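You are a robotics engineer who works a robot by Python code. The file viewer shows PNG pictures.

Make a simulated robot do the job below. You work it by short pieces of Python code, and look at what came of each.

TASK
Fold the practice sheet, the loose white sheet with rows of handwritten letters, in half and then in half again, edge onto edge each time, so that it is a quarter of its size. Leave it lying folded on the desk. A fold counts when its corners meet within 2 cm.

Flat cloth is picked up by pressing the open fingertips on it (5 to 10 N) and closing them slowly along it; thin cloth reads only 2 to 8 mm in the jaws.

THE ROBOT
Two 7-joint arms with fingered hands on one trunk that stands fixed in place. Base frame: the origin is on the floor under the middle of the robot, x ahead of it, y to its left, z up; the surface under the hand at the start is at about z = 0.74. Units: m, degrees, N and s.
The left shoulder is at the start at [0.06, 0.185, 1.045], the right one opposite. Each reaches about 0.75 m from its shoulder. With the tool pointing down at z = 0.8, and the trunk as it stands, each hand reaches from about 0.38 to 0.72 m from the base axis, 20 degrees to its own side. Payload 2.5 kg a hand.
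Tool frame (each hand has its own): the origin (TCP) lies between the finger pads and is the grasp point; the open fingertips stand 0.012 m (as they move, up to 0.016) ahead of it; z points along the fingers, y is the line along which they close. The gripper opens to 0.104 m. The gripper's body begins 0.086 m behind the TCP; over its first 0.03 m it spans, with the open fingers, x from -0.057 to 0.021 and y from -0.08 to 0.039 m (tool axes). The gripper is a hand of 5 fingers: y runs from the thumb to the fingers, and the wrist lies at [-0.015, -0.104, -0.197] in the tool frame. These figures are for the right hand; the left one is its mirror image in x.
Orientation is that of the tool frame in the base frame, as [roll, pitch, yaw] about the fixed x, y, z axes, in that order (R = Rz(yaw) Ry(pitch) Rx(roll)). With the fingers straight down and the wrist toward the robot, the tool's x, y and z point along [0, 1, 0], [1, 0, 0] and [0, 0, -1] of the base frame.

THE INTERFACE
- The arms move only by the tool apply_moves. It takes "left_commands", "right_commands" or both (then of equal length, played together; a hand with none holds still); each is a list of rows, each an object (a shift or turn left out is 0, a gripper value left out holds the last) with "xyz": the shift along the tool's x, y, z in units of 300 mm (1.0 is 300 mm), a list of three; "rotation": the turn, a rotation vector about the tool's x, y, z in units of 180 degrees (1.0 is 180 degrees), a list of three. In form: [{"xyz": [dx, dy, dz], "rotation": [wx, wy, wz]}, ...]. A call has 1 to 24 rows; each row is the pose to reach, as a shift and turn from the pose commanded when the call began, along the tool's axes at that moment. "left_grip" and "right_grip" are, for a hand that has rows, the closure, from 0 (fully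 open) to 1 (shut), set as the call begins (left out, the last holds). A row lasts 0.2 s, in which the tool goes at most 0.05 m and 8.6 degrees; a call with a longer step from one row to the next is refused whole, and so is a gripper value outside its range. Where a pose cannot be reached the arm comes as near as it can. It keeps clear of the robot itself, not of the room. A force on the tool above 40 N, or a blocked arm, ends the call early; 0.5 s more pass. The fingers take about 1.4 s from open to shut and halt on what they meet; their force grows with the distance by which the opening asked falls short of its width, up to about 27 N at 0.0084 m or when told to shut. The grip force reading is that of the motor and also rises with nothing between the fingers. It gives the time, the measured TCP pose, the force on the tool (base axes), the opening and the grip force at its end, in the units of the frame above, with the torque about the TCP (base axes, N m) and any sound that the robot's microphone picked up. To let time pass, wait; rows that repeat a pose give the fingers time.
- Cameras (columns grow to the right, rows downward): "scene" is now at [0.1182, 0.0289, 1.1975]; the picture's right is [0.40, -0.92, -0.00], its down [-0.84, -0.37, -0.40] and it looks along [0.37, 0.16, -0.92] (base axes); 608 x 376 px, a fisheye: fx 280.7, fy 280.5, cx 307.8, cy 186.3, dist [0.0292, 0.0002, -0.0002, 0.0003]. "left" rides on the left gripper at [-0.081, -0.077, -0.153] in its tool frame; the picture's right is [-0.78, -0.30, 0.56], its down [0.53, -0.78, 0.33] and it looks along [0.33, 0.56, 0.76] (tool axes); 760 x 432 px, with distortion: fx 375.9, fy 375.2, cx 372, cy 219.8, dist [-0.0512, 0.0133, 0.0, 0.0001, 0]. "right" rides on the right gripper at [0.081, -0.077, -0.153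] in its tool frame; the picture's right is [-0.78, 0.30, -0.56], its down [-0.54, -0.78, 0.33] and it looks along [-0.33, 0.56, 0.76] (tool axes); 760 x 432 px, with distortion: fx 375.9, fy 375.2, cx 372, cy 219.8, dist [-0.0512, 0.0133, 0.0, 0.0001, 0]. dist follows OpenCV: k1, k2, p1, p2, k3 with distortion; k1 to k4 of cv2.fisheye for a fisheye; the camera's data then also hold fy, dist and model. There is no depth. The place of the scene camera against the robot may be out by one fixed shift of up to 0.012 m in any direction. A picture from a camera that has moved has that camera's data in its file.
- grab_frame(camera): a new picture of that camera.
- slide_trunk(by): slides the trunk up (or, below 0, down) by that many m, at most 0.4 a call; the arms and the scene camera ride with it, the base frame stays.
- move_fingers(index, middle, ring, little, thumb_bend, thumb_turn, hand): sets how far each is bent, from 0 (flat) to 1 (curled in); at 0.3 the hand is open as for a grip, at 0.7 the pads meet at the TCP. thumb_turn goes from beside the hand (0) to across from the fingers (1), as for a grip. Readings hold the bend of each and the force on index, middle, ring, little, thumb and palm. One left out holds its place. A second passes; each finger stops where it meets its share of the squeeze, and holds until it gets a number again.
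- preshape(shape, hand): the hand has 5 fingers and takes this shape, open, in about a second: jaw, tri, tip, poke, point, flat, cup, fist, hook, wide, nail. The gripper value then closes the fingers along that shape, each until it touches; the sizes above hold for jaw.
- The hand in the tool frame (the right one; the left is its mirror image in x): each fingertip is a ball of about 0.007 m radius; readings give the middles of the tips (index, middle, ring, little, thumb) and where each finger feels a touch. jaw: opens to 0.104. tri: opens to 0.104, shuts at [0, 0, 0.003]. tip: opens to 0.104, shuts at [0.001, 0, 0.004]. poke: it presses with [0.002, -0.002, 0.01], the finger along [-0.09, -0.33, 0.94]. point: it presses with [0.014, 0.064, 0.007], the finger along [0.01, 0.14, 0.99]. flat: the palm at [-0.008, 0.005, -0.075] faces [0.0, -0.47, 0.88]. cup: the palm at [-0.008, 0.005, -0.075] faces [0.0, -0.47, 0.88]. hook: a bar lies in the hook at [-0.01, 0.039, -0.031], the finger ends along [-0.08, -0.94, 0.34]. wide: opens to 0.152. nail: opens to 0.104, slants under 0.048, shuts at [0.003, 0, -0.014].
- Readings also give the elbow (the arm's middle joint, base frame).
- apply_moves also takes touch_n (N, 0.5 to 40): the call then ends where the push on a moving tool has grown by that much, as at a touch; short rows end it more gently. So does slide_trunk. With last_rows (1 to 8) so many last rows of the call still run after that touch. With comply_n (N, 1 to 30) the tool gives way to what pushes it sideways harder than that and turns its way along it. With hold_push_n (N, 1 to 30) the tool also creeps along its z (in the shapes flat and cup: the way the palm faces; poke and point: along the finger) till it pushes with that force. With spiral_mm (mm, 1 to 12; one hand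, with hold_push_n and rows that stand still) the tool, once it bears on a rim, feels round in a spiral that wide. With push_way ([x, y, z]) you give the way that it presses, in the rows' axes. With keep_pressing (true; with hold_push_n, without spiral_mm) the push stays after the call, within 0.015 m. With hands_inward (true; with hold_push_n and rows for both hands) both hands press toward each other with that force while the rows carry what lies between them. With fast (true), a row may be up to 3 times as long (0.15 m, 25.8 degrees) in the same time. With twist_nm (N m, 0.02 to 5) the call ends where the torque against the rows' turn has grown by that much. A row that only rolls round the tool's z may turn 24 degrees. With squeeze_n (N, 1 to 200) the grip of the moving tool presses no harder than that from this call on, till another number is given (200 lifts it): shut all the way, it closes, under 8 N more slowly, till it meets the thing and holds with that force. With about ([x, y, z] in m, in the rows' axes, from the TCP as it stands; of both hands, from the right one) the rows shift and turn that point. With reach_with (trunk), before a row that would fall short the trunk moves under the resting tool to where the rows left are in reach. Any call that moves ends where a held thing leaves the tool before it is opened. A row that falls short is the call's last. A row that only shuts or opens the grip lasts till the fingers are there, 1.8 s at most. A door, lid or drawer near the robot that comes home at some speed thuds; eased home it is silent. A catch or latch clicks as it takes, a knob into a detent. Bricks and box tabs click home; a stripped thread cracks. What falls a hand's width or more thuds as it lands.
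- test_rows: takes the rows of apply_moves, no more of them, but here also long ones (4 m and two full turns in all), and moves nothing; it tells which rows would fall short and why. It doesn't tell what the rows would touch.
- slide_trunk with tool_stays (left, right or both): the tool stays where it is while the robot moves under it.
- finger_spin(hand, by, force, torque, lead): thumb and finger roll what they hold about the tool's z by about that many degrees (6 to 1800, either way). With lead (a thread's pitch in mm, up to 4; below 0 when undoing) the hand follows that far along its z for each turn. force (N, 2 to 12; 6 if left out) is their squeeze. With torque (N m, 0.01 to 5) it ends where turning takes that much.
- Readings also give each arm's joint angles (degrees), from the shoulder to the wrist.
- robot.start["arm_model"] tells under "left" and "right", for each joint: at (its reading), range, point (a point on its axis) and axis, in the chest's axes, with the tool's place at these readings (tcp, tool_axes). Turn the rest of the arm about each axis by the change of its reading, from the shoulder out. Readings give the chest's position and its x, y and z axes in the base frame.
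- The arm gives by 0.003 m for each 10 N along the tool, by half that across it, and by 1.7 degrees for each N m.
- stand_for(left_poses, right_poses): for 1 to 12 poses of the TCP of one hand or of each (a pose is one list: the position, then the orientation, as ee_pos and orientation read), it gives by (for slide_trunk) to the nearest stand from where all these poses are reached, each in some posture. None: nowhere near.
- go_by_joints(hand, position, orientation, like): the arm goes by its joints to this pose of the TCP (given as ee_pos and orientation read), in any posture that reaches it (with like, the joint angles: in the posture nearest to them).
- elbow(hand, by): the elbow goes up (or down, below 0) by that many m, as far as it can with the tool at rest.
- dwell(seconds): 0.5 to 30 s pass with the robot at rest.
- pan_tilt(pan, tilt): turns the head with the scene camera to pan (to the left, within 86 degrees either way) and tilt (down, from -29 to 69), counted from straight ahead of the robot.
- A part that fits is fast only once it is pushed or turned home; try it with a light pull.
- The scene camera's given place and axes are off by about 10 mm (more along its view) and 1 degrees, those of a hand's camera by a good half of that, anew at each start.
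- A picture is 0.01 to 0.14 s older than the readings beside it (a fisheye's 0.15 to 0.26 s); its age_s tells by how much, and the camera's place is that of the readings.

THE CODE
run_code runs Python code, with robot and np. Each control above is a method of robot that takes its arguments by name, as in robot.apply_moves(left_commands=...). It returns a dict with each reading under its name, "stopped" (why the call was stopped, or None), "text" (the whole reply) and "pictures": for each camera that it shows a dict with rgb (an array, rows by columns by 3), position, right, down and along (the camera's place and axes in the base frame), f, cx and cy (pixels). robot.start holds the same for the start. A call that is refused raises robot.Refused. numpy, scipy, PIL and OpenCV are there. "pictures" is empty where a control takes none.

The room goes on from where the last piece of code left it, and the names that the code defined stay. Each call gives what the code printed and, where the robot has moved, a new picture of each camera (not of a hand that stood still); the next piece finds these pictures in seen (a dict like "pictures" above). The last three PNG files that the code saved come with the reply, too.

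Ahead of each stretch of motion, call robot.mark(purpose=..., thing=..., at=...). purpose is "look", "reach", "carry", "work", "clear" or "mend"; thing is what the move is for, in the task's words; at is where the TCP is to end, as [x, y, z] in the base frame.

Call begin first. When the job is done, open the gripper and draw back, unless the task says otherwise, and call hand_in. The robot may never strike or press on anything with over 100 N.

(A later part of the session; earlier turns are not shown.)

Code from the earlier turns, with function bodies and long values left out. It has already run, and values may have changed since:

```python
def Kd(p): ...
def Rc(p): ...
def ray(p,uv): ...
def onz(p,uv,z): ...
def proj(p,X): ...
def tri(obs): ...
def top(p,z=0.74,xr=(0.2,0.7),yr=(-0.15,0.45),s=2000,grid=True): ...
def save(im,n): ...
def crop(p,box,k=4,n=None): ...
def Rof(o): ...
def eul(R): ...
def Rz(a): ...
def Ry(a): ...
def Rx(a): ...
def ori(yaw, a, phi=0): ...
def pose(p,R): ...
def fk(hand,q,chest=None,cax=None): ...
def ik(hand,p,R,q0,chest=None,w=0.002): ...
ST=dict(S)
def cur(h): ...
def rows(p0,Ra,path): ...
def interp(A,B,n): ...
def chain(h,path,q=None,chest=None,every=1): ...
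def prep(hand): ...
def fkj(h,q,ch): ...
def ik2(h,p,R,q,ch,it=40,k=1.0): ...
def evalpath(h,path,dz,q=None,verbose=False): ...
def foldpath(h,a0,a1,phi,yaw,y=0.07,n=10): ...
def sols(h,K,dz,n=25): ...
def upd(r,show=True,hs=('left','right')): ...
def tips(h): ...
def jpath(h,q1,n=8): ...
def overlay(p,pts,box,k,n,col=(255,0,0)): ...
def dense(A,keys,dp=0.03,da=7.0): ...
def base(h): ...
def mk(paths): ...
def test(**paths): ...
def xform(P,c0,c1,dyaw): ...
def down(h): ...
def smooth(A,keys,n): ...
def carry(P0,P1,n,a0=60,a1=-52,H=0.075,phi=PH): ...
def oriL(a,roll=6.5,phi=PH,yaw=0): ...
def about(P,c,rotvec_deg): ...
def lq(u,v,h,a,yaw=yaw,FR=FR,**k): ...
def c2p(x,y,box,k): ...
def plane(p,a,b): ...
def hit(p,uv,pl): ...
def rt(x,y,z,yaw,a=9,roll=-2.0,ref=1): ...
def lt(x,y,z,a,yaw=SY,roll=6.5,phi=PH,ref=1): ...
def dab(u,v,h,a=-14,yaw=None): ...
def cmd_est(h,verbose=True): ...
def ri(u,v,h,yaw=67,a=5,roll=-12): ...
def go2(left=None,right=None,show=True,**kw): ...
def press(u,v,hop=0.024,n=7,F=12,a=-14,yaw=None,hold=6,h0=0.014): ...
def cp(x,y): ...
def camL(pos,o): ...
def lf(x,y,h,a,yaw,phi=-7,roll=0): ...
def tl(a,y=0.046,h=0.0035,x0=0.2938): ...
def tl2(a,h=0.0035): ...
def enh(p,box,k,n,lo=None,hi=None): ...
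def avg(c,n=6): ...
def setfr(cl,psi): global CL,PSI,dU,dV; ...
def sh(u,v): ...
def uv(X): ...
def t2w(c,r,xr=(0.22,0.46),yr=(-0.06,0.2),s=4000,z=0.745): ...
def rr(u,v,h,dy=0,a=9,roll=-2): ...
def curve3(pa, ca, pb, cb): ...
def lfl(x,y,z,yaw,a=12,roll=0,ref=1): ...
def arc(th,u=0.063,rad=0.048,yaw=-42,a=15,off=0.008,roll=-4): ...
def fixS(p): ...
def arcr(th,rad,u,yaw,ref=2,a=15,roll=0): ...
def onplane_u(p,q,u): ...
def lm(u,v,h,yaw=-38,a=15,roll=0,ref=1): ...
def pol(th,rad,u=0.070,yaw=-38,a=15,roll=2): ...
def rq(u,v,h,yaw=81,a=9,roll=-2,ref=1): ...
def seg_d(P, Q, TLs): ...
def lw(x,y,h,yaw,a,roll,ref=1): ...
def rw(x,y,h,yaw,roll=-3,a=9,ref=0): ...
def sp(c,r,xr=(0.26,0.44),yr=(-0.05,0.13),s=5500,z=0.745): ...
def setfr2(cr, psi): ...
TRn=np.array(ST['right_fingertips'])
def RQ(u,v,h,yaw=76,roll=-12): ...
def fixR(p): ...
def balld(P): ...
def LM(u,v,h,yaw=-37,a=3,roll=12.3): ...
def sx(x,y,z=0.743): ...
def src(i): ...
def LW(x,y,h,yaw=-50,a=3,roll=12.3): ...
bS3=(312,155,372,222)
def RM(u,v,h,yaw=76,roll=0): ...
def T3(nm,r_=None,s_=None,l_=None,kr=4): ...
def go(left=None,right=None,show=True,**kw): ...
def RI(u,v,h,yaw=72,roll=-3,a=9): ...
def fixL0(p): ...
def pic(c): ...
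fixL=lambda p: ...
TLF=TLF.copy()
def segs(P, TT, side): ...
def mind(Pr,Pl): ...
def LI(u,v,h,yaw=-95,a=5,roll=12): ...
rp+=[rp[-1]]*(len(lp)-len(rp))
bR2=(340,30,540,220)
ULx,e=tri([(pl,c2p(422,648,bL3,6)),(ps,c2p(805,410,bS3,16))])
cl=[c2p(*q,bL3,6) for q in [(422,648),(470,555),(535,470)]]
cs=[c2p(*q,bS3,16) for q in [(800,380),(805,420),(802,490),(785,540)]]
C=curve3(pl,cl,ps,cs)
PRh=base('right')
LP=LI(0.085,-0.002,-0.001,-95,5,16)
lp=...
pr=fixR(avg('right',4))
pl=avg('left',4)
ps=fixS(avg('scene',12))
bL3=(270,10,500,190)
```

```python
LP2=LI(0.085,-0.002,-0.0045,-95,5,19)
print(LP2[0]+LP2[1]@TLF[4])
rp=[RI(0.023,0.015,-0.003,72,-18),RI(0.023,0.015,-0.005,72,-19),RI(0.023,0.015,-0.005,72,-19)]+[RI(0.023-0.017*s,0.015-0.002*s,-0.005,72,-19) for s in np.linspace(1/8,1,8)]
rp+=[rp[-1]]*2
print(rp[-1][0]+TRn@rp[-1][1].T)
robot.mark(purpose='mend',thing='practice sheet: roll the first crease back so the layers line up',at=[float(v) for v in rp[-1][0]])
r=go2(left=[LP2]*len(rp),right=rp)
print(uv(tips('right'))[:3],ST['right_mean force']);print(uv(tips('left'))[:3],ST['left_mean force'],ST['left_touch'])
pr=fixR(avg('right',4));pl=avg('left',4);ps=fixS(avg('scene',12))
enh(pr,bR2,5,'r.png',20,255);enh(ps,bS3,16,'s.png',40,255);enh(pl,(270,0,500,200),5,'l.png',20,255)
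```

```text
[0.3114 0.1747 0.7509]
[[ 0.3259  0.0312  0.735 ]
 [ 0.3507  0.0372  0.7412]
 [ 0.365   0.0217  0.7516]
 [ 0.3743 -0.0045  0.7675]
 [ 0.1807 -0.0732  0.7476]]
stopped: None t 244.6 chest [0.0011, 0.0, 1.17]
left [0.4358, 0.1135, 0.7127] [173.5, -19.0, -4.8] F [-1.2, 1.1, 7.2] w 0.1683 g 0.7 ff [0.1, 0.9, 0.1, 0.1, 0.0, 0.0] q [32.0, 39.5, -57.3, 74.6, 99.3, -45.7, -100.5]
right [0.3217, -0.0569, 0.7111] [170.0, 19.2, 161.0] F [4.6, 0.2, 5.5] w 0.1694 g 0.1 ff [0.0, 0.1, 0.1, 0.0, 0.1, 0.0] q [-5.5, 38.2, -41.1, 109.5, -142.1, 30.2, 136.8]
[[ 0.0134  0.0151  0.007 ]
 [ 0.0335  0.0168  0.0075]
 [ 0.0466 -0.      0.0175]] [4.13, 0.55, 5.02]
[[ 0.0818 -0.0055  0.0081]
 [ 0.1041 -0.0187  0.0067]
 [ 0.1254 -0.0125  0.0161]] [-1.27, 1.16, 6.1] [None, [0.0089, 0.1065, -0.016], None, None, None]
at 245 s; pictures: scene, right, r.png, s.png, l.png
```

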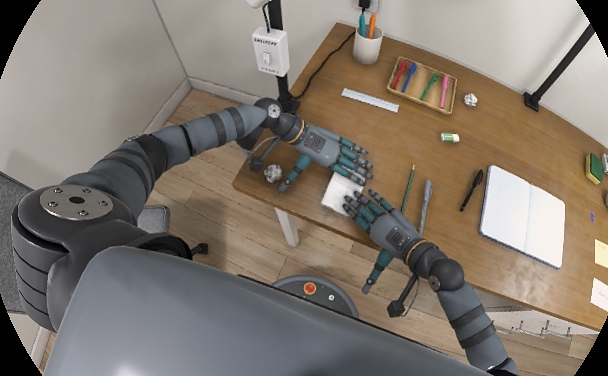

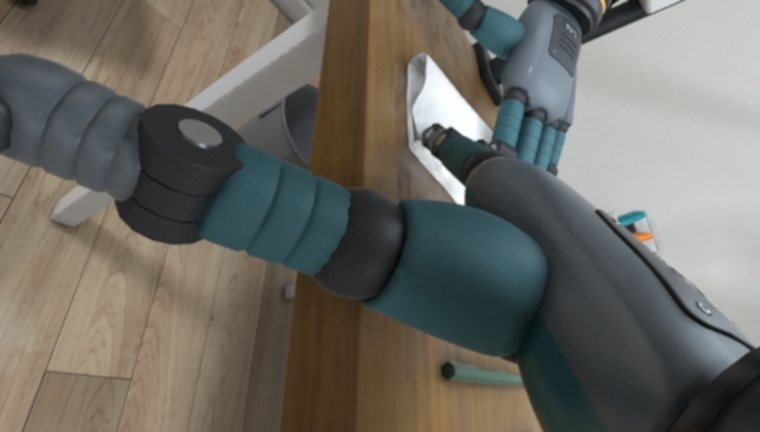

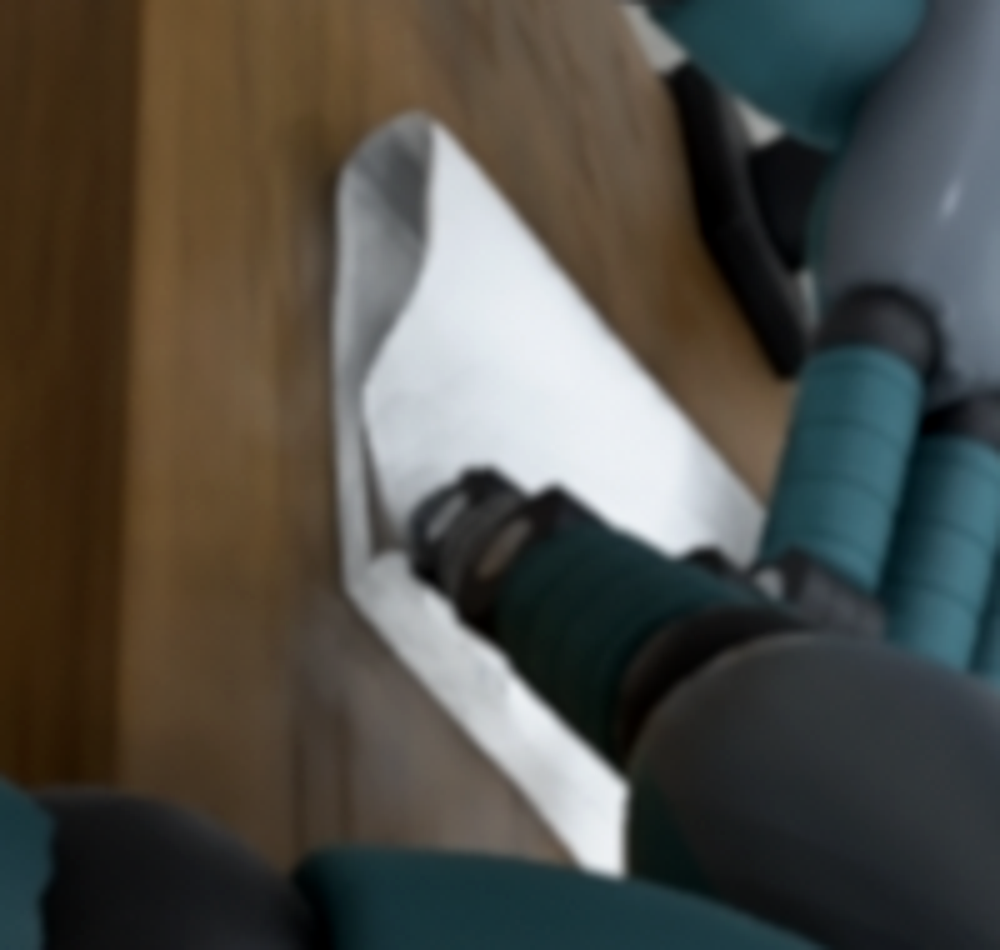

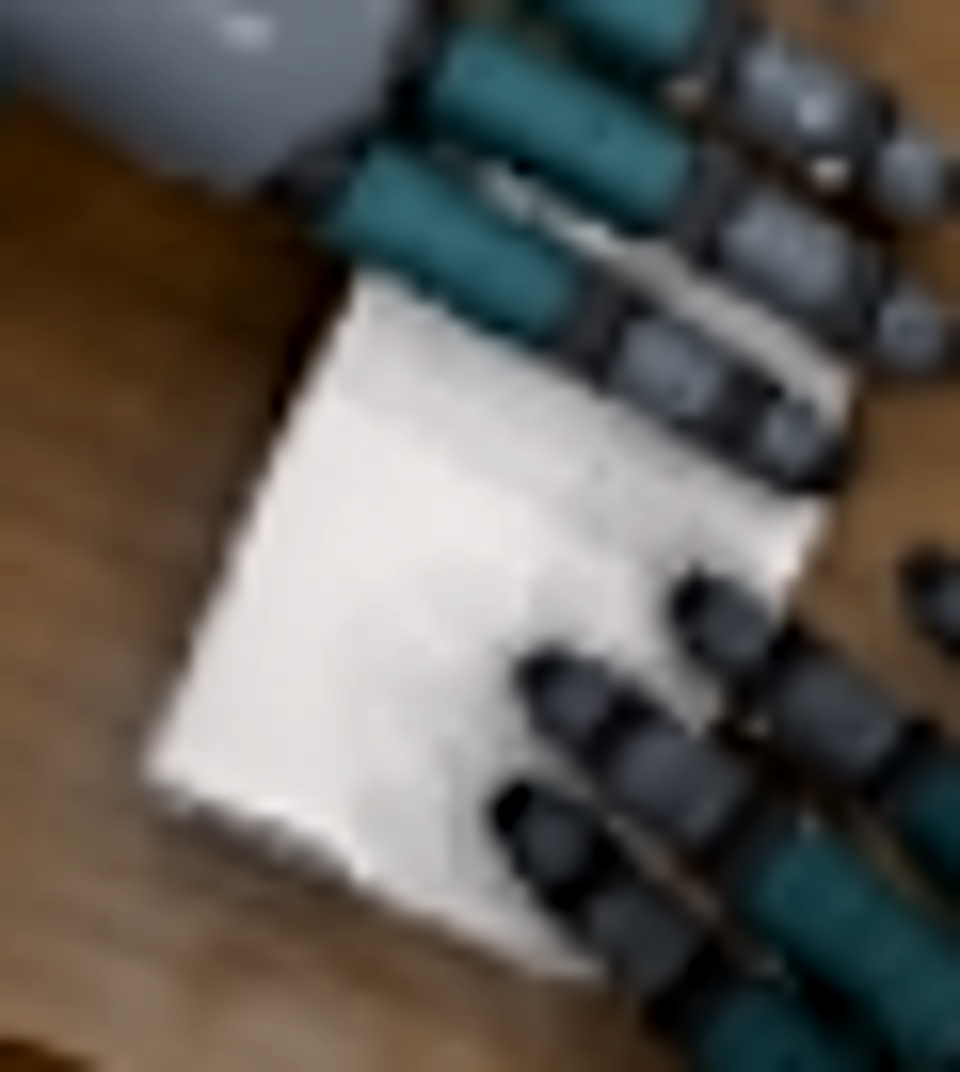

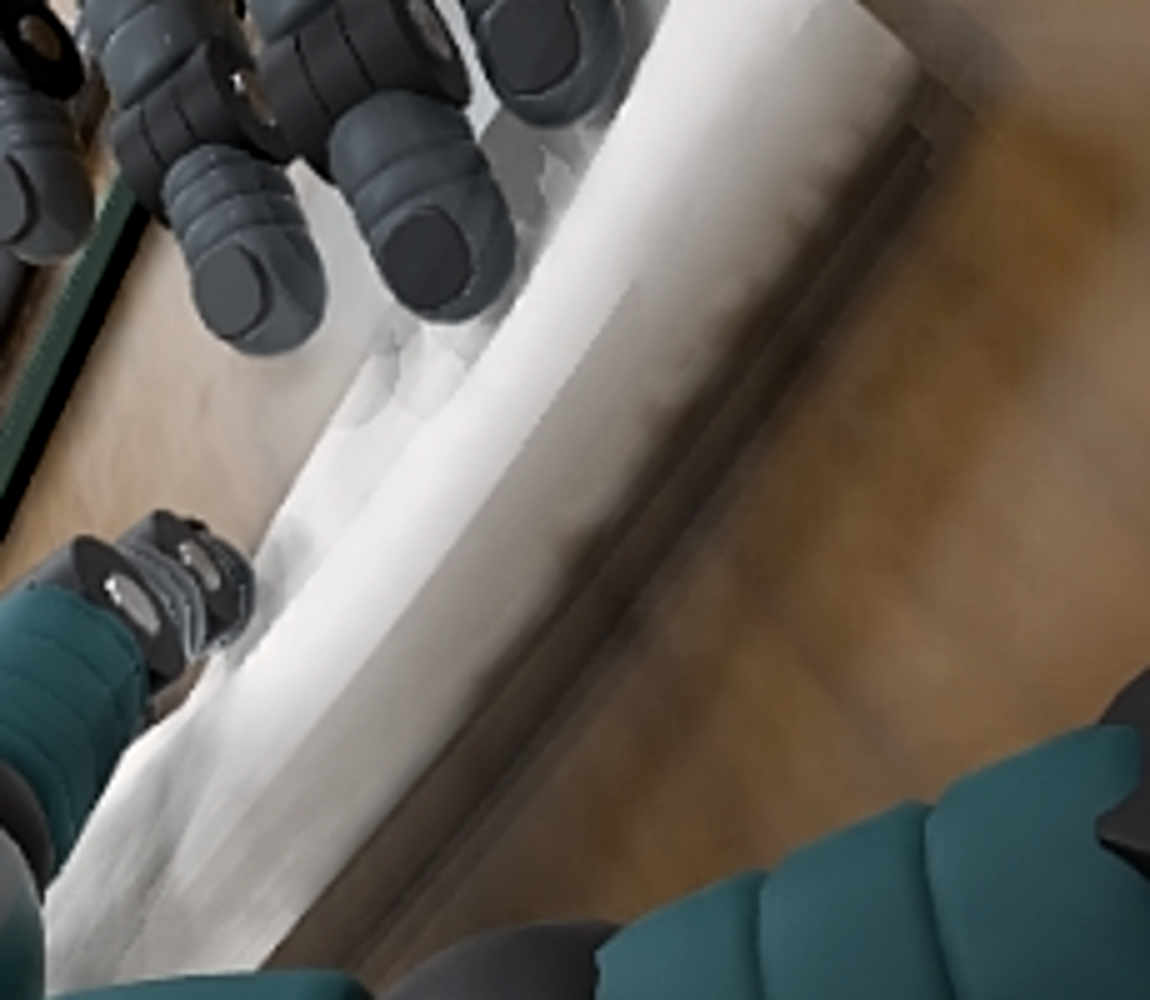

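```python
PRh=RI(0.0115,0.0125,-0.005,72,-19)
lp=[LP2,LP2,LI(0.085,-0.003,0.002,-95,5,18),LI(0.085,-0.003,0.010,-95,5,17),LI(0.086,-0.003,0.020,-95,5,15),LI(0.089,-0.003,0.031,-94,5,13),LI(0.095,-0.002,0.041,-93,5,12),LI(0.100,0.0,0.046,-92,5,12),LI(0.100,0.0,0.046,-92,5,12)]
robot.mark(purpose='clear',thing='inner corner of the practice sheet',at=[float(v) for v in lp[-1][0]])
r=go2(left=lp,right=[PRh]*len(lp))
print(uv(tips('right'))[:3],ST['right_mean force'],ST['right_wrist_force']);print(uv(tips('left'))[:3])
pr=fixR(avg('right',4));pl=avg('left',4);ps=fixS(avg('scene',16))
bL3=(310,20,540,200)
enh(pr,bR2,5,'r.png',20,255);enh(ps,bS3,16,'s.png',40,255);enh(pl,bL3,5,'l.png',20,255)
```

```text
stopped: stopped in row 8 (left hand): the held thing left the tool; the commanded pose is now the measured one t 246.5 chest [0.0027, -0.0011, 1.1683]
left [0.4367, 0.1164, 0.7402] [174.8, -13.4, -4.1] F [1.0, -0.2, 0.8] w 0.1667 g 0.1 ff [0.0, 0.0, 0.0, 0.0, 0.0, 0.1] q [36.8, 41.4, -58.8, 78.8, 96.4, -51.0, -88.4]
right [0.3264, -0.0559, 0.7141] [169.2, 19.0, 161.2] F [0.6, 0.5, 2.4] w 0.1672 g 0.1 ff [0.0, 0.1, 0.0, 0.0, 0.0, 0.0] q [-3.6, 39.6, -42.9, 109.4, -140.6, 29.0, 137.3]
stopped: None t 248.1 chest [0.0022, 0.0003, 1.1683]
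left [0.4415, 0.1203, 0.7565] [175.0, -12.1, -2.1] F [0.1, -1.2, 0.2] w 0.1667 g 0.0 ff [0.0, 0.0, 0.0, 0.0, 0.1, 0.0] q [38.4, 42.7, -58.5, 80.7, 95.7, -52.0, -83.4]
right [0.3247, -0.058, 0.7103] [169.7, 19.1, 161.6] F [-0.4, -0.5, 8.3] w 0.1683 g 0.1 ff [0.1, 0.0, 0.1, 0.0, 0.0, 0.0] q [-3.5, 39.4, -43.0, 108.8, -140.6, 29.2, 136.8]
[[ 0.0142  0.0153  0.0083]
 [ 0.0364  0.0149  0.0084]
 [ 0.0485 -0.001   0.0171]] [0.24, -1.35, 8.36] [-0.4, -0.5, 8.3]
[[ 0.0984 -0.0003  0.0465]
 [ 0.12   -0.0138  0.047 ]
 [ 0.1417 -0.0078  0.0548]]
at 248 s; pictures: scene, left, r.png, s.png, l.png
```

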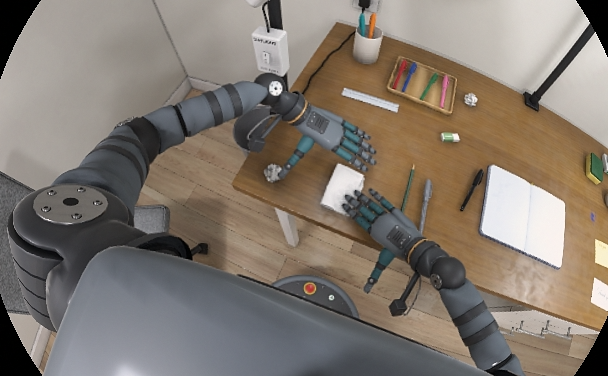

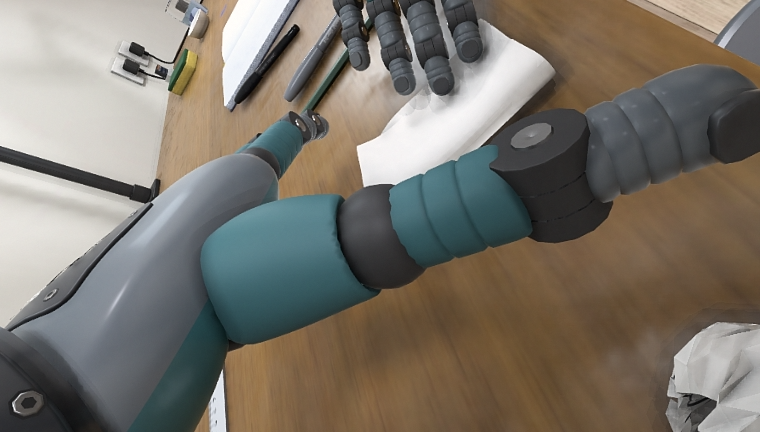

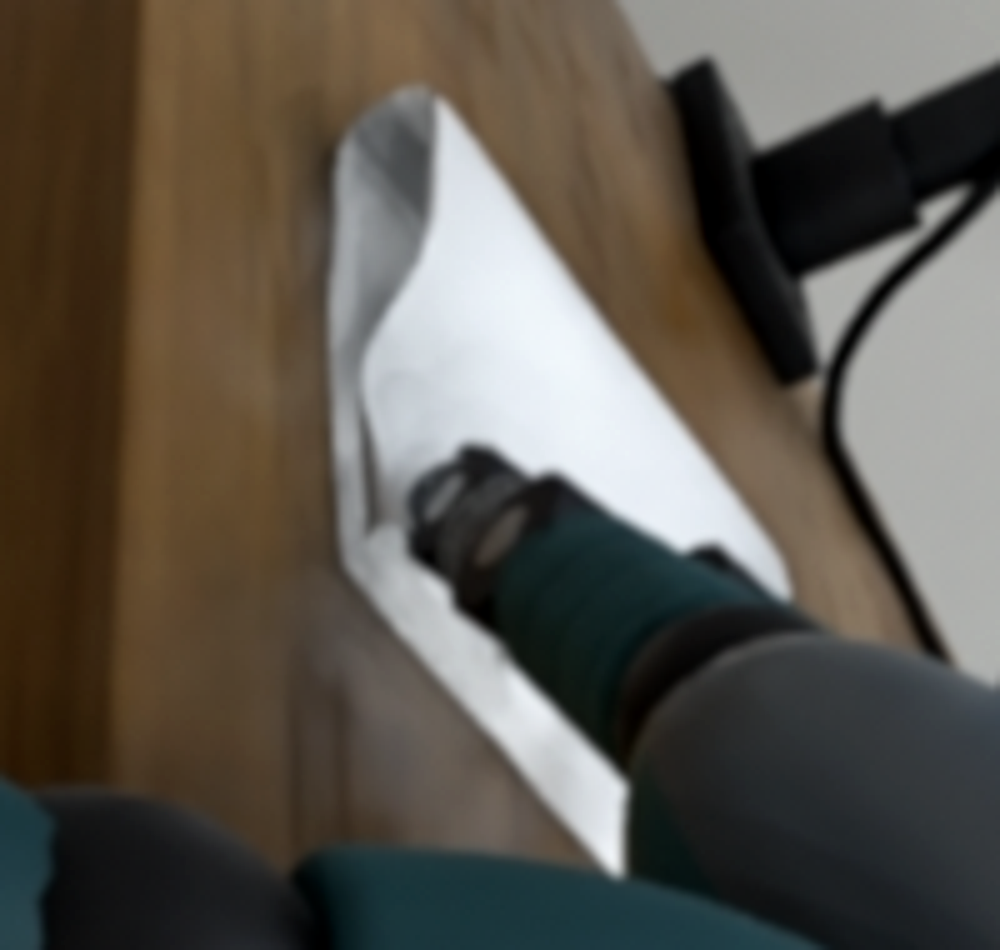

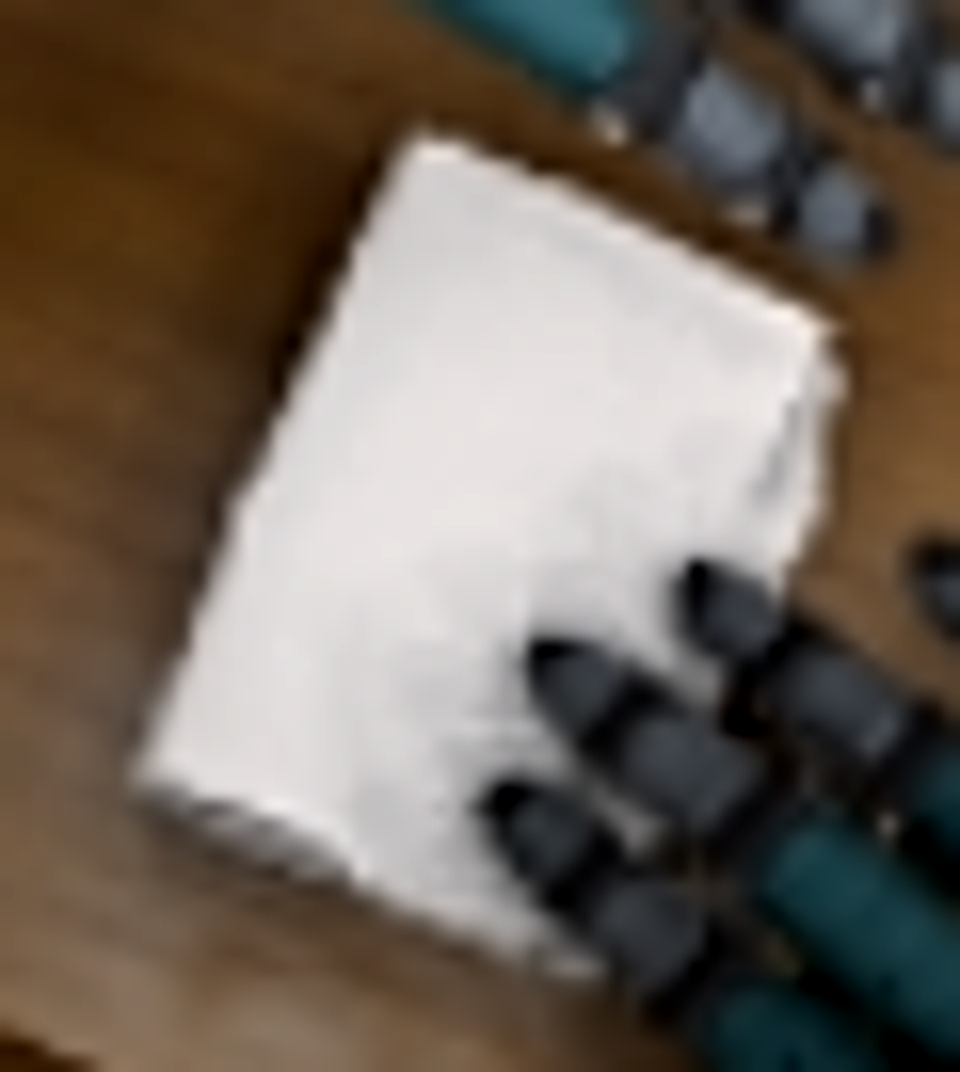

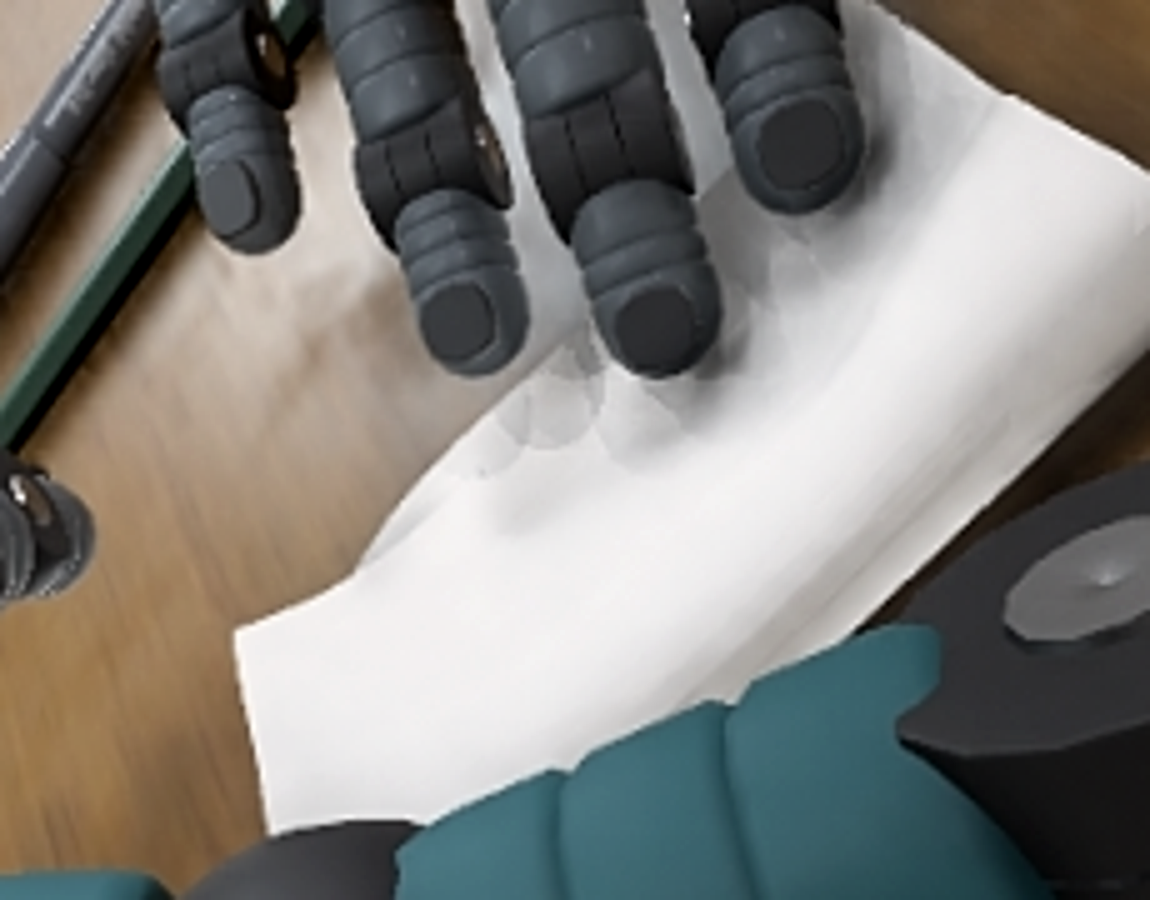

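```python
LLx,e=tri([(pl,c2p(234,632,bL3,5)),(ps,c2p(838,328,bS3,16))]);print('LL',LLx,uv(LLx),e)
LRx=onz(ps,c2p(850,385,bS3,16),0.741).ravel();print('LR',LRx,uv(LRx))
CRx,e=tri([(pr,c2p(345,568,bR2,5)),(ps,c2p(585,985,bS3,16))]);print('CR',CRx,uv(CRx),e)
cl=[c2p(*q,bL3,5) for q in [(355,570),(400,500),(460,435),(530,372)]];cs=[c2p(*q,bS3,16) for q in [(845,370),(830,440),(825,500),(795,570),(770,620)]]
C=curve3(pl,cl,ps,cs);print(uv(C[:,:3]),C[:,3])
X,e=tri([(pr,c2p(420,88,bR2,5)),(ps,c2p(140,770,bS3,16))]);print('loop spine',X,uv(X),e)
X,e=tri([(pr,c2p(790,585,bR2,5)),(ps,c2p(420,135,bS3,16))]);print('loop far',X,uv(X),e)
print('spine curve',uv(onplane_u(pr,[c2p(*q,bR2,5) for q in [(345,568),(335,400),(332,250),(338,150),(370,110),(415,86),(437,120),(430,230),(390,315),(362,385),(378,480),(383,525)]],-0.001)))
save(top(ps,0.748,(0.29,0.46),(-0.03,0.14),5500),'s.png');enh(pr,(395,35,455,160),9,'r.png',70,255)
```

```text
LL [0.4179 0.022  0.7553] [[ 0.0965 -0.0056  0.0153]] [array([ 2. , -1.2]), array([ 0.2, -0.6])]
LR [0.4158 0.0172 0.741 ] [[ 0.094  -0.0102  0.001 ]]
CR [0.3171 0.0203 0.741 ] [[-0.0039  0.003   0.001 ]] [array([-1.5, -1.9]), array([ 0.5, -0.3])]
[[ 0.084  -0.0091  0.0046]
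 [ 0.0736 -0.0106  0.0046]
 [ 0.0624 -0.009   0.0043]
 [ 0.0523 -0.0071  0.0037]] [0.0036 0.0198 0.0287 3.9473]
loop spine [0.3153 0.087  0.7567] [[0.0012 0.0695 0.0167]] [array([-0.2, -0.3]), array([ 0.1, -0.1])]
loop far [0.419  0.0832 0.7655] [[0.1039 0.0551 0.0255]] [array([-3.5, -4.9]), array([ 2. , -0.8])]
spine curve [[-0.001   0.0038  0.0004]]
at 248 s; pictures: s.png, r.png
```

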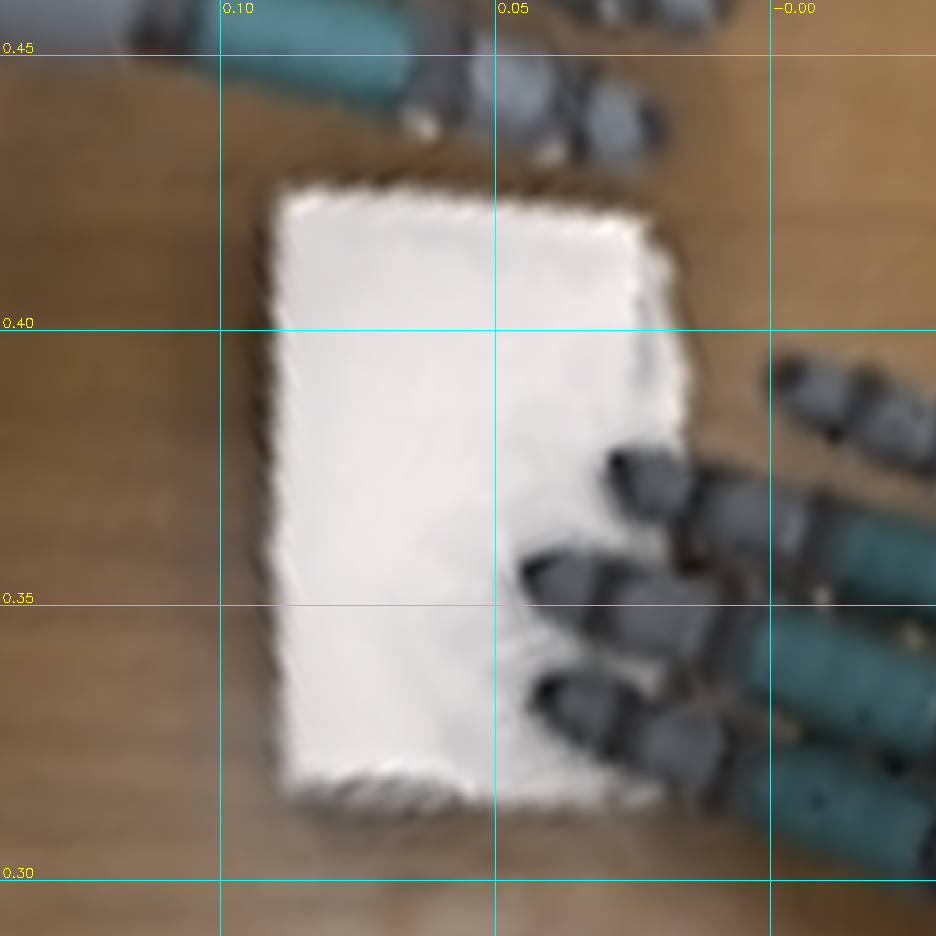

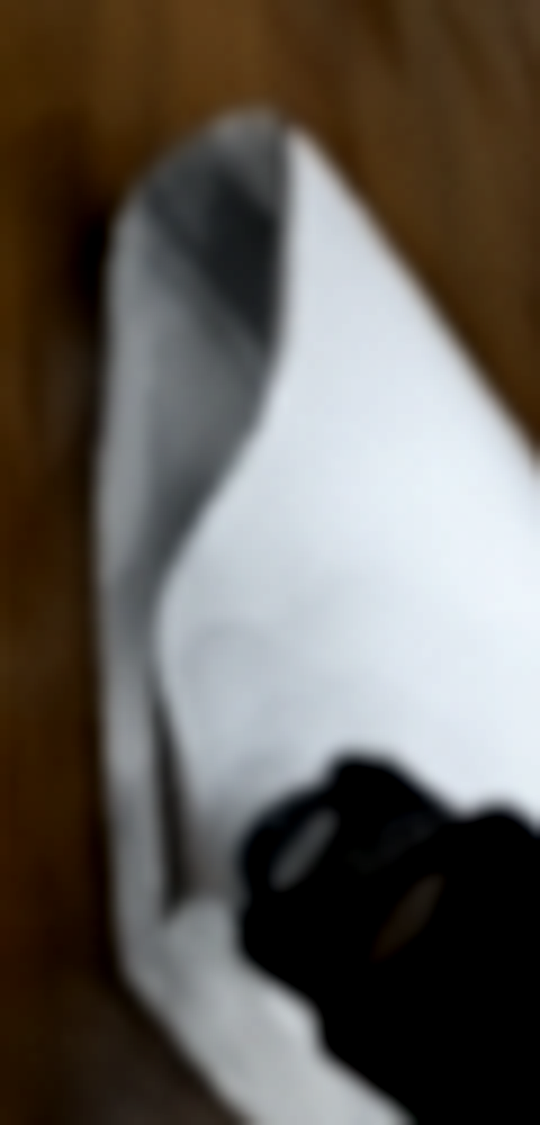

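```python
psi=np.degrees(np.arctan2(*(LRx-CRx)[1::-1]));setfr2(CRx[:2],psi);print(psi)
print('LL',uv(LLx),'LR',uv(LRx));print(uv(tips('right'))[:2])
bq=(395,35,455,160)
pts=[(125,970),(105,700),(100,450),(105,300),(120,205),(170,150),(225,118),(265,108),(290,130),(288,250),(270,380),(230,480),(180,555),(158,630),(180,740),(195,850),(205,900)]
for u_ in(0.0,0.003):
    Z_=np.array([uv(onplane_u(pr,c2p(*q,bq,9),u_))[0] for q in pts]);print(u_,np.round(Z_[:,1:],4).tolist(),np.round(np.cumsum(np.linalg.norm(np.diff(Z_,axis=0),axis=1)),3))
print('apex',np.round(uv(onz(ps,[c2p(*q,bS3,16) for q in [(135,775),(190,630),(240,500),(300,370),(360,230),(410,135)]],0.752)),4).tolist())
```

```text
-1.8101082120661613
LL [[0.1007 0.0049 0.0153]] LR [[0.0988 0.     0.001 ]]
[[0.0163 0.0146 0.0083]
 [0.0383 0.0171 0.0084]]
0.0 [[-0.0012, 0.0018], [0.0222, 0.0011], [0.046, 0.0015], [0.0613, 0.0024], [0.0707, 0.004], [0.0738, 0.0081], [0.074, 0.0125], [0.0726, 0.0155], [0.0688, 0.0172], [0.0563, 0.0163], [0.0444, 0.0142], [0.0368, 0.0109], [0.0321, 0.007], [0.0263, 0.0051], [0.0157, 0.0062], [0.006, 0.0068], [0.0016, 0.0073]] [0.023 0.047 0.062 0.072 0.077 0.082 0.085 0.089 0.102 0.114 0.122 0.128 0.134 0.145 0.155 0.159]
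0.003 [[0.002, 0.0002], [0.0259, -0.0004], [0.0502, -0.0], [0.0658, 0.0009], [0.0755, 0.0024], [0.0786, 0.0067], [0.0788, 0.0112], [0.0774, 0.0143], [0.0734, 0.016], [0.0608, 0.015], [0.0485, 0.0129], [0.0408, 0.0095], [0.036, 0.0055], [0.03, 0.0037], [0.0192, 0.0048], [0.0093, 0.0054], [0.0048, 0.0059]] [0.024 0.048 0.064 0.074 0.079 0.083 0.087 0.091 0.104 0.116 0.125 0.131 0.137 0.148 0.158 0.163]
apex [[-0.0034, 0.0675, 0.012], [0.019, 0.0695, 0.012], [0.0397, 0.0712, 0.012], [0.0615, 0.0716, 0.012], [0.0854, 0.0727, 0.012], [0.1026, 0.0722, 0.012]]
at 248 s; pictures: none, as the robot has not moved
```

```python
def LC(u,v,h,yaw=-66,a=5,roll=11.5): return lm(u,v,h,yaw,a,roll,ref=0)
P=LC(0.008,0.069,0.007);print(np.round(uv(P[0]+TLF@P[1].T),4),balld(P))
A=base('left')
keys=[LC(0.085,0.032,0.050,-86),LC(0.045,0.052,0.047,-74),LC(0.014,0.059,0.037,-67),LC(0.009,0.060,0.027)]
lp=smooth(A,keys,11)+[LC(0.009,0.062,0.021),LC(0.009,0.064,0.016),LC(0.009,0.0665,0.012),LC(0.009,0.069,0.009),LC(0.009,0.0705,0.006),LC(0.009,0.071,0.002),LC(0.009,0.071,-0.003),LC(0.009,0.071,-0.007)]
lp+=[lp[-1]]*2
def thumbd(P):
    a=TLF[4];b=np.array([-0.03,-0.02,-0.095]);pts=np.linspace(a,b,10)@P[1].T+P[0]
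    return np.round(np.linalg.norm(pts-np.array([0.34,0.213,0.762]),axis=1).min(),3)
print([mind(cur('right'),q)[0] for q in lp]);print([float(balld(q)) for q in lp]);print([float(thumbd(q)) for q in lp])
test(left=lp)
```

```text
[[ 0.008   0.069   0.007 ]
 [ 0.0342  0.0688  0.0074]
 [ 0.0488  0.0868  0.0153]
 [ 0.0561  0.1159  0.0287]
 [-0.1476  0.1509  0.0363]] 0.058
[0.056, 0.0551, 0.0546, 0.0544, 0.0544, 0.0542, 0.0529, 0.0545, 0.0533, 0.0497, 0.0464, 0.0459, 0.0466, 0.0484, 0.0506, 0.0521, 0.0528, 0.0534, 0.0543, 0.0543, 0.0543]
[0.17, 0.162, 0.153, 0.143, 0.132, 0.121, 0.111, 0.103, 0.095, 0.087, 0.079, 0.073, 0.068, 0.063, 0.059, 0.056, 0.053, 0.049, 0.046, 0.046, 0.046]
[0.071, 0.075, 0.079, 0.083, 0.087, 0.09, 0.096, 0.104, 0.111, 0.113, 0.112, 0.109, 0.105, 0.103, 0.101, 0.099, 0.098, 0.096, 0.095, 0.095, 0.095]
every row is in reach
left fingertips at the last pose, as now bent (base frame): [[0.327, 0.09, 0.733], [0.352, 0.09, 0.734], [0.368, 0.106, 0.741], [0.376, 0.135, 0.757], [0.173, 0.182, 0.764]]
at 248 s; pictures: scene
```

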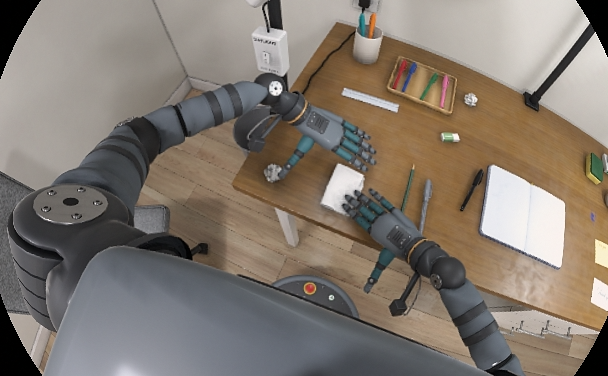

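```python
def LC(u,v,h,yaw=-65,a=-2,roll=15): return lm(u,v,h,yaw,a,roll,ref=0)
P=LC(0.008,0.069,0.007);print(np.round(uv(P[0]+TLF@P[1].T),4),balld(P))
keys=[LC(0.085,0.032,0.050,-86,3,13),LC(0.045,0.052,0.047,-74,0,14),LC(0.014,0.059,0.037,-66),LC(0.009,0.060,0.027)]
lp=smooth(A,keys,11)+[LC(0.009,0.062,0.021),LC(0.009,0.064,0.016),LC(0.009,0.0665,0.012),LC(0.009,0.069,0.009),LC(0.009,0.0705,0.006),LC(0.009,0.071,0.002),LC(0.009,0.071,-0.003),LC(0.009,0.071,-0.006)]
lp+=[lp[-1]]*2
robot.mark(purpose='work',thing='crease of the second fold',at=[float(v) for v in lp[-1][0]])
r=go2(left=lp,right=[PRh]*len(lp))
print(uv(tips('right'))[:2],ST['right_mean force']);print(uv(tips('left'))[:3],ST['left_mean force'])
pr=fixR(avg('right',4));pl=avg('left',4);ps=fixS(avg('scene',12))
bL3=(220,0,440,180)
enh(pr,bR2,5,'r.png',20,255);enh(ps,bS3,16,'s.png',40,255);enh(pl,bL3,5,'l.png',20,255)
```

```text
[[ 0.008   0.069   0.007 ]
 [ 0.0342  0.0699  0.0075]
 [ 0.0479  0.0873  0.0178]
 [ 0.054   0.1147  0.035 ]
 [-0.1511  0.1391  0.0462]] 0.07
stopped: None t 252.5 chest [0.0, 0.0002, 1.1672]
left [0.3005, 0.1813, 0.7228] [179.2, -15.5, 25.1] F [-1.7, 1.9, 9.5] w 0.1692 g 0.0 ff [0.1, 0.1, 0.1, 0.0, 0.1, 0.1] q [2.3, 66.3, -53.8, 116.3, 30.3, -22.6, -10.6]
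right [0.3244, -0.0582, 0.7104] [169.9, 19.1, 161.4] F [0.6, -1.5, 7.5] w 0.1683 g 0.0 ff [0.0, 0.0, 0.1, 0.0, 0.1, 0.1] q [-3.4, 39.3, -43.0, 108.6, -140.5, 29.2, 136.8]
[[0.0165 0.0145 0.0081]
 [0.0385 0.0169 0.0082]] [0.32, -1.84, 7.98]
[[0.006  0.0626 0.01  ]
 [0.032  0.0654 0.0098]
 [0.0442 0.085  0.0157]] [-2.48, 2.31, 10.56]
at 253 s; pictures: scene, left, r.png, s.png, l.png
```

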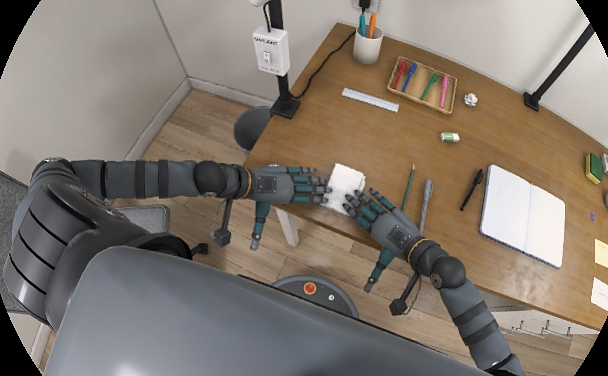

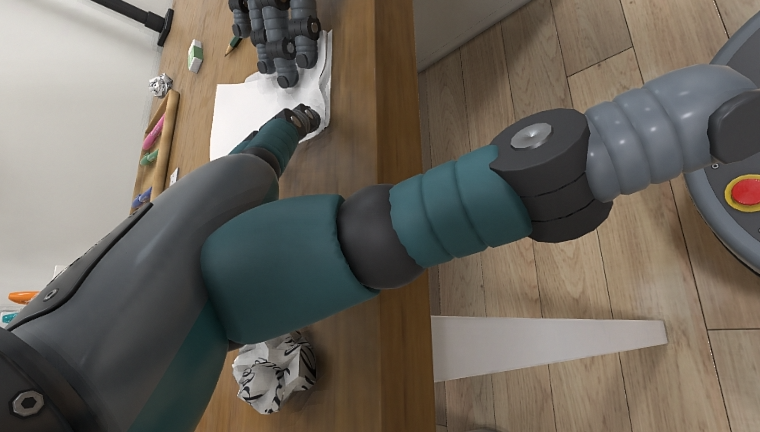

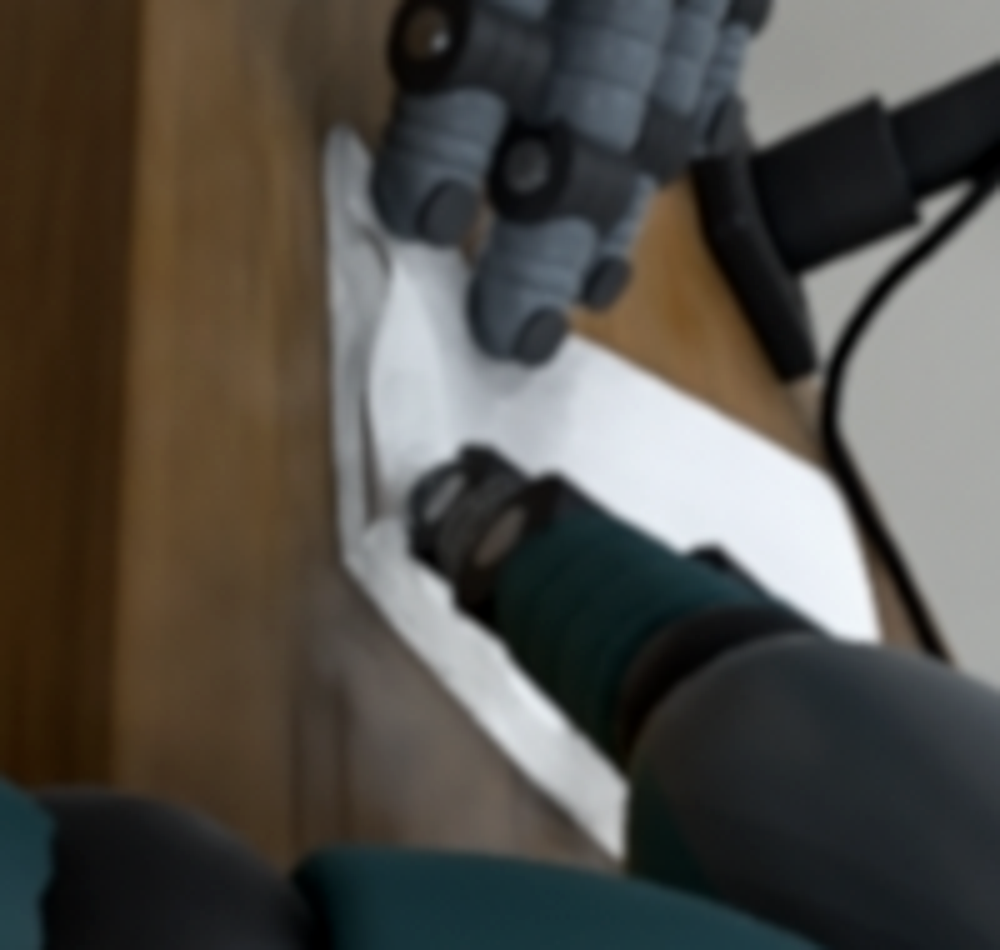

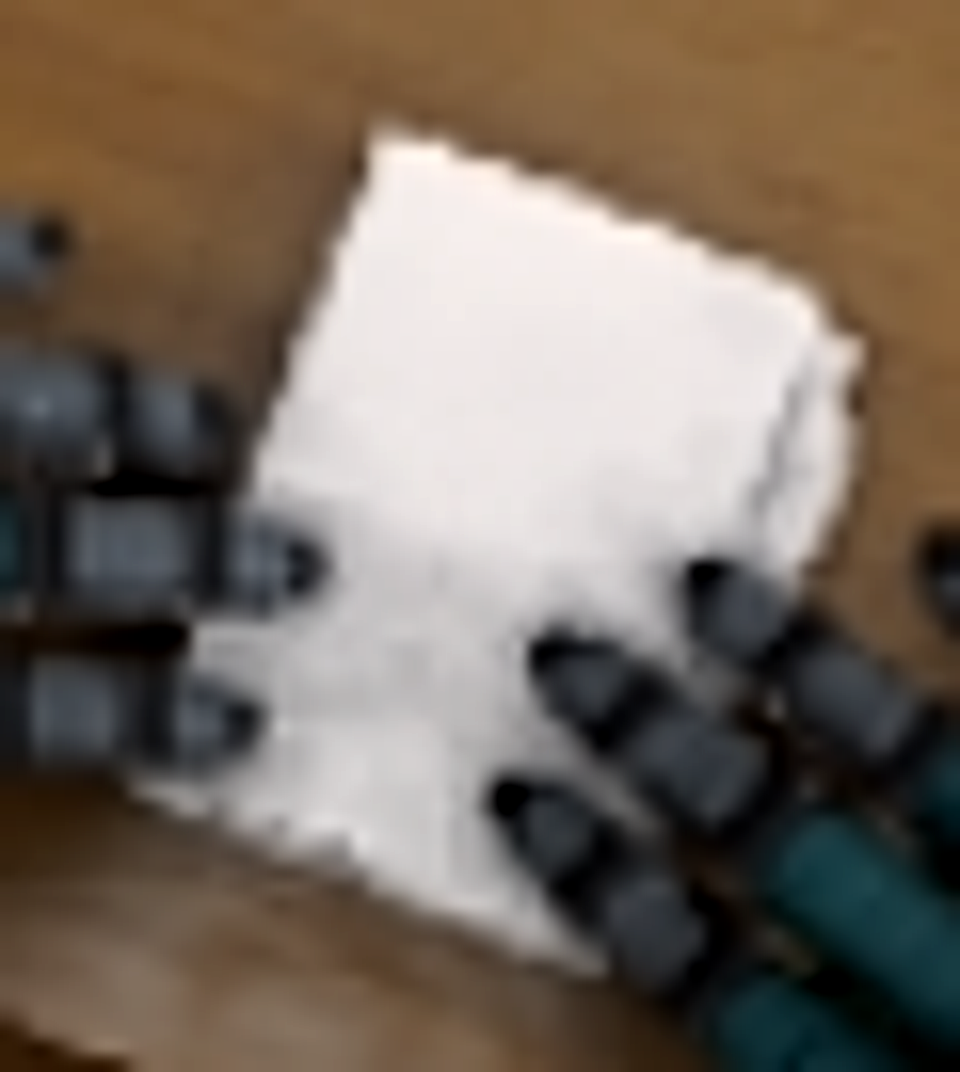

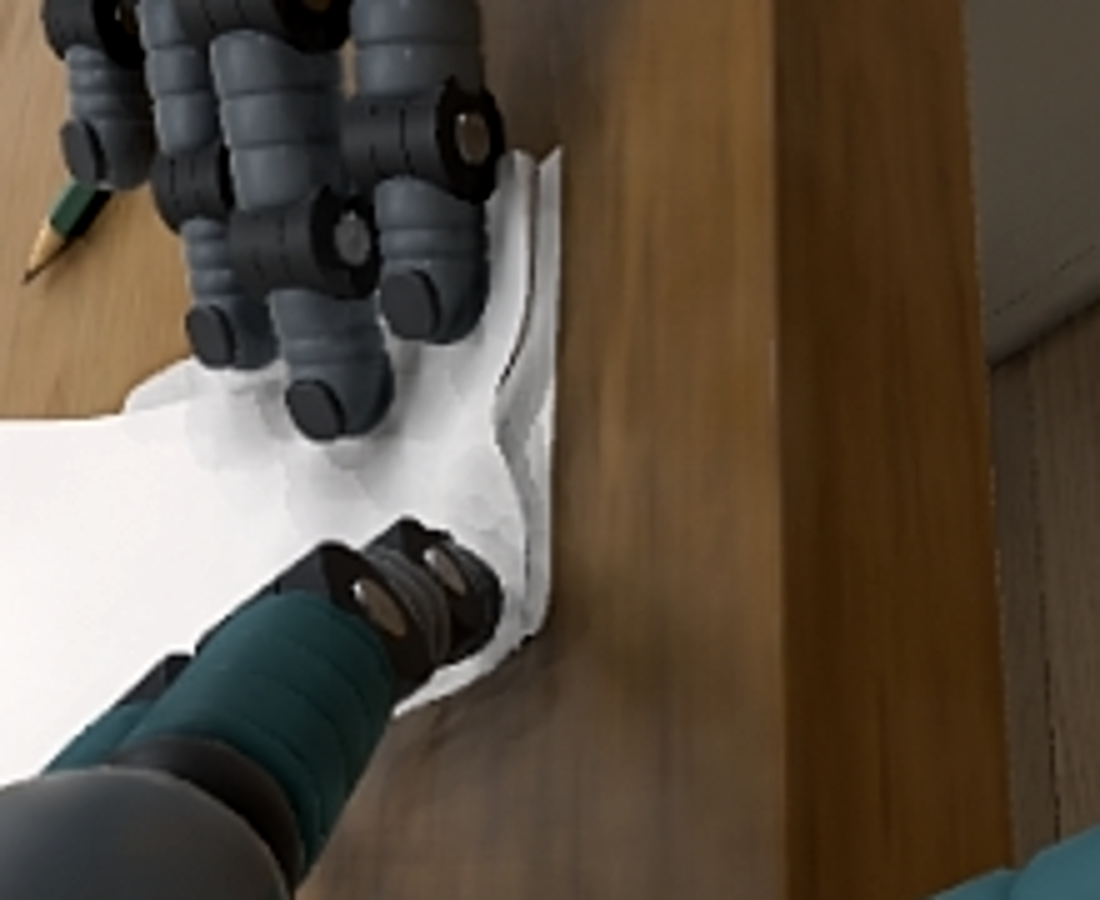

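```python
bL3=(190,20,350,180);enh(pl,bL3,7,'l.png',40,255)
LLx,e=tri([(pl,(215.8,84.2)),(ps,c2p(812,298,bS3,16))]);print('LL',uv(LLx),e)
print('LR',uv(onz(ps,c2p(867,340,bS3,16),0.741)))
ULx,e=tri([(pl,c2p(128,397,(220,0,440,180),5)),(ps,c2p(858,420,bS3,16))]);print('UL',uv(ULx),e)
print('apex',np.round(uv(onz(ps,[c2p(*q,bS3,16) for q in [(128,785),(187,645),(252,480),(290,370),(340,235),(372,130)]],0.744)),4).tolist())
print('apex l',np.round(uv(onz(pl,[c2p(*q,(220,0,440,180),5) for q in [(545,620),(480,675),(395,715)]],0.742)),4).tolist())
CRx,e=tri([(pr,c2p(345,562,bR2,5)),(pl,c2p(561,148,(220,0,440,180),5))]);print('CR',uv(CRx),e)
X,e=tri([(pr,c2p(825,472,bR2,5)),(ps,c2p(372,130,bS3,16))]);print('loop far',uv(X),e)
save(top(ps,0.745,(0.29,0.46),(-0.03,0.14),5500),'s.png')
```

```text
LL [[0.0875 0.0103 0.0408]] [array([ 0.6, -0.7]), array([-0.2, -0.3])]
LR [[0.1056 0.0006 0.001 ]]
UL [[ 0.0834 -0.0017  0.0217]] [array([ 1.1, -1.3]), array([-0.2, -0.5])]
apex [[-0.0036, 0.0691, 0.004], [0.0186, 0.0703, 0.004], [0.0453, 0.0723, 0.004], [0.0633, 0.0743, 0.004], [0.0863, 0.0764, 0.004], [0.1041, 0.0789, 0.004]]
apex l [[-0.0019, 0.066, 0.002], [0.0113, 0.0677, 0.002], [0.031, 0.0654, 0.002]]
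CR [[ 0.0009 -0.0018  0.0016]] [array([0.6, 0. ]), array([0.5, 0.1])]
loop far [[0.0899 0.0726 0.0358]] [array([-2.5, -3.4]), array([ 1.3, -0.6])]
at 253 s; pictures: l.png, s.png
```

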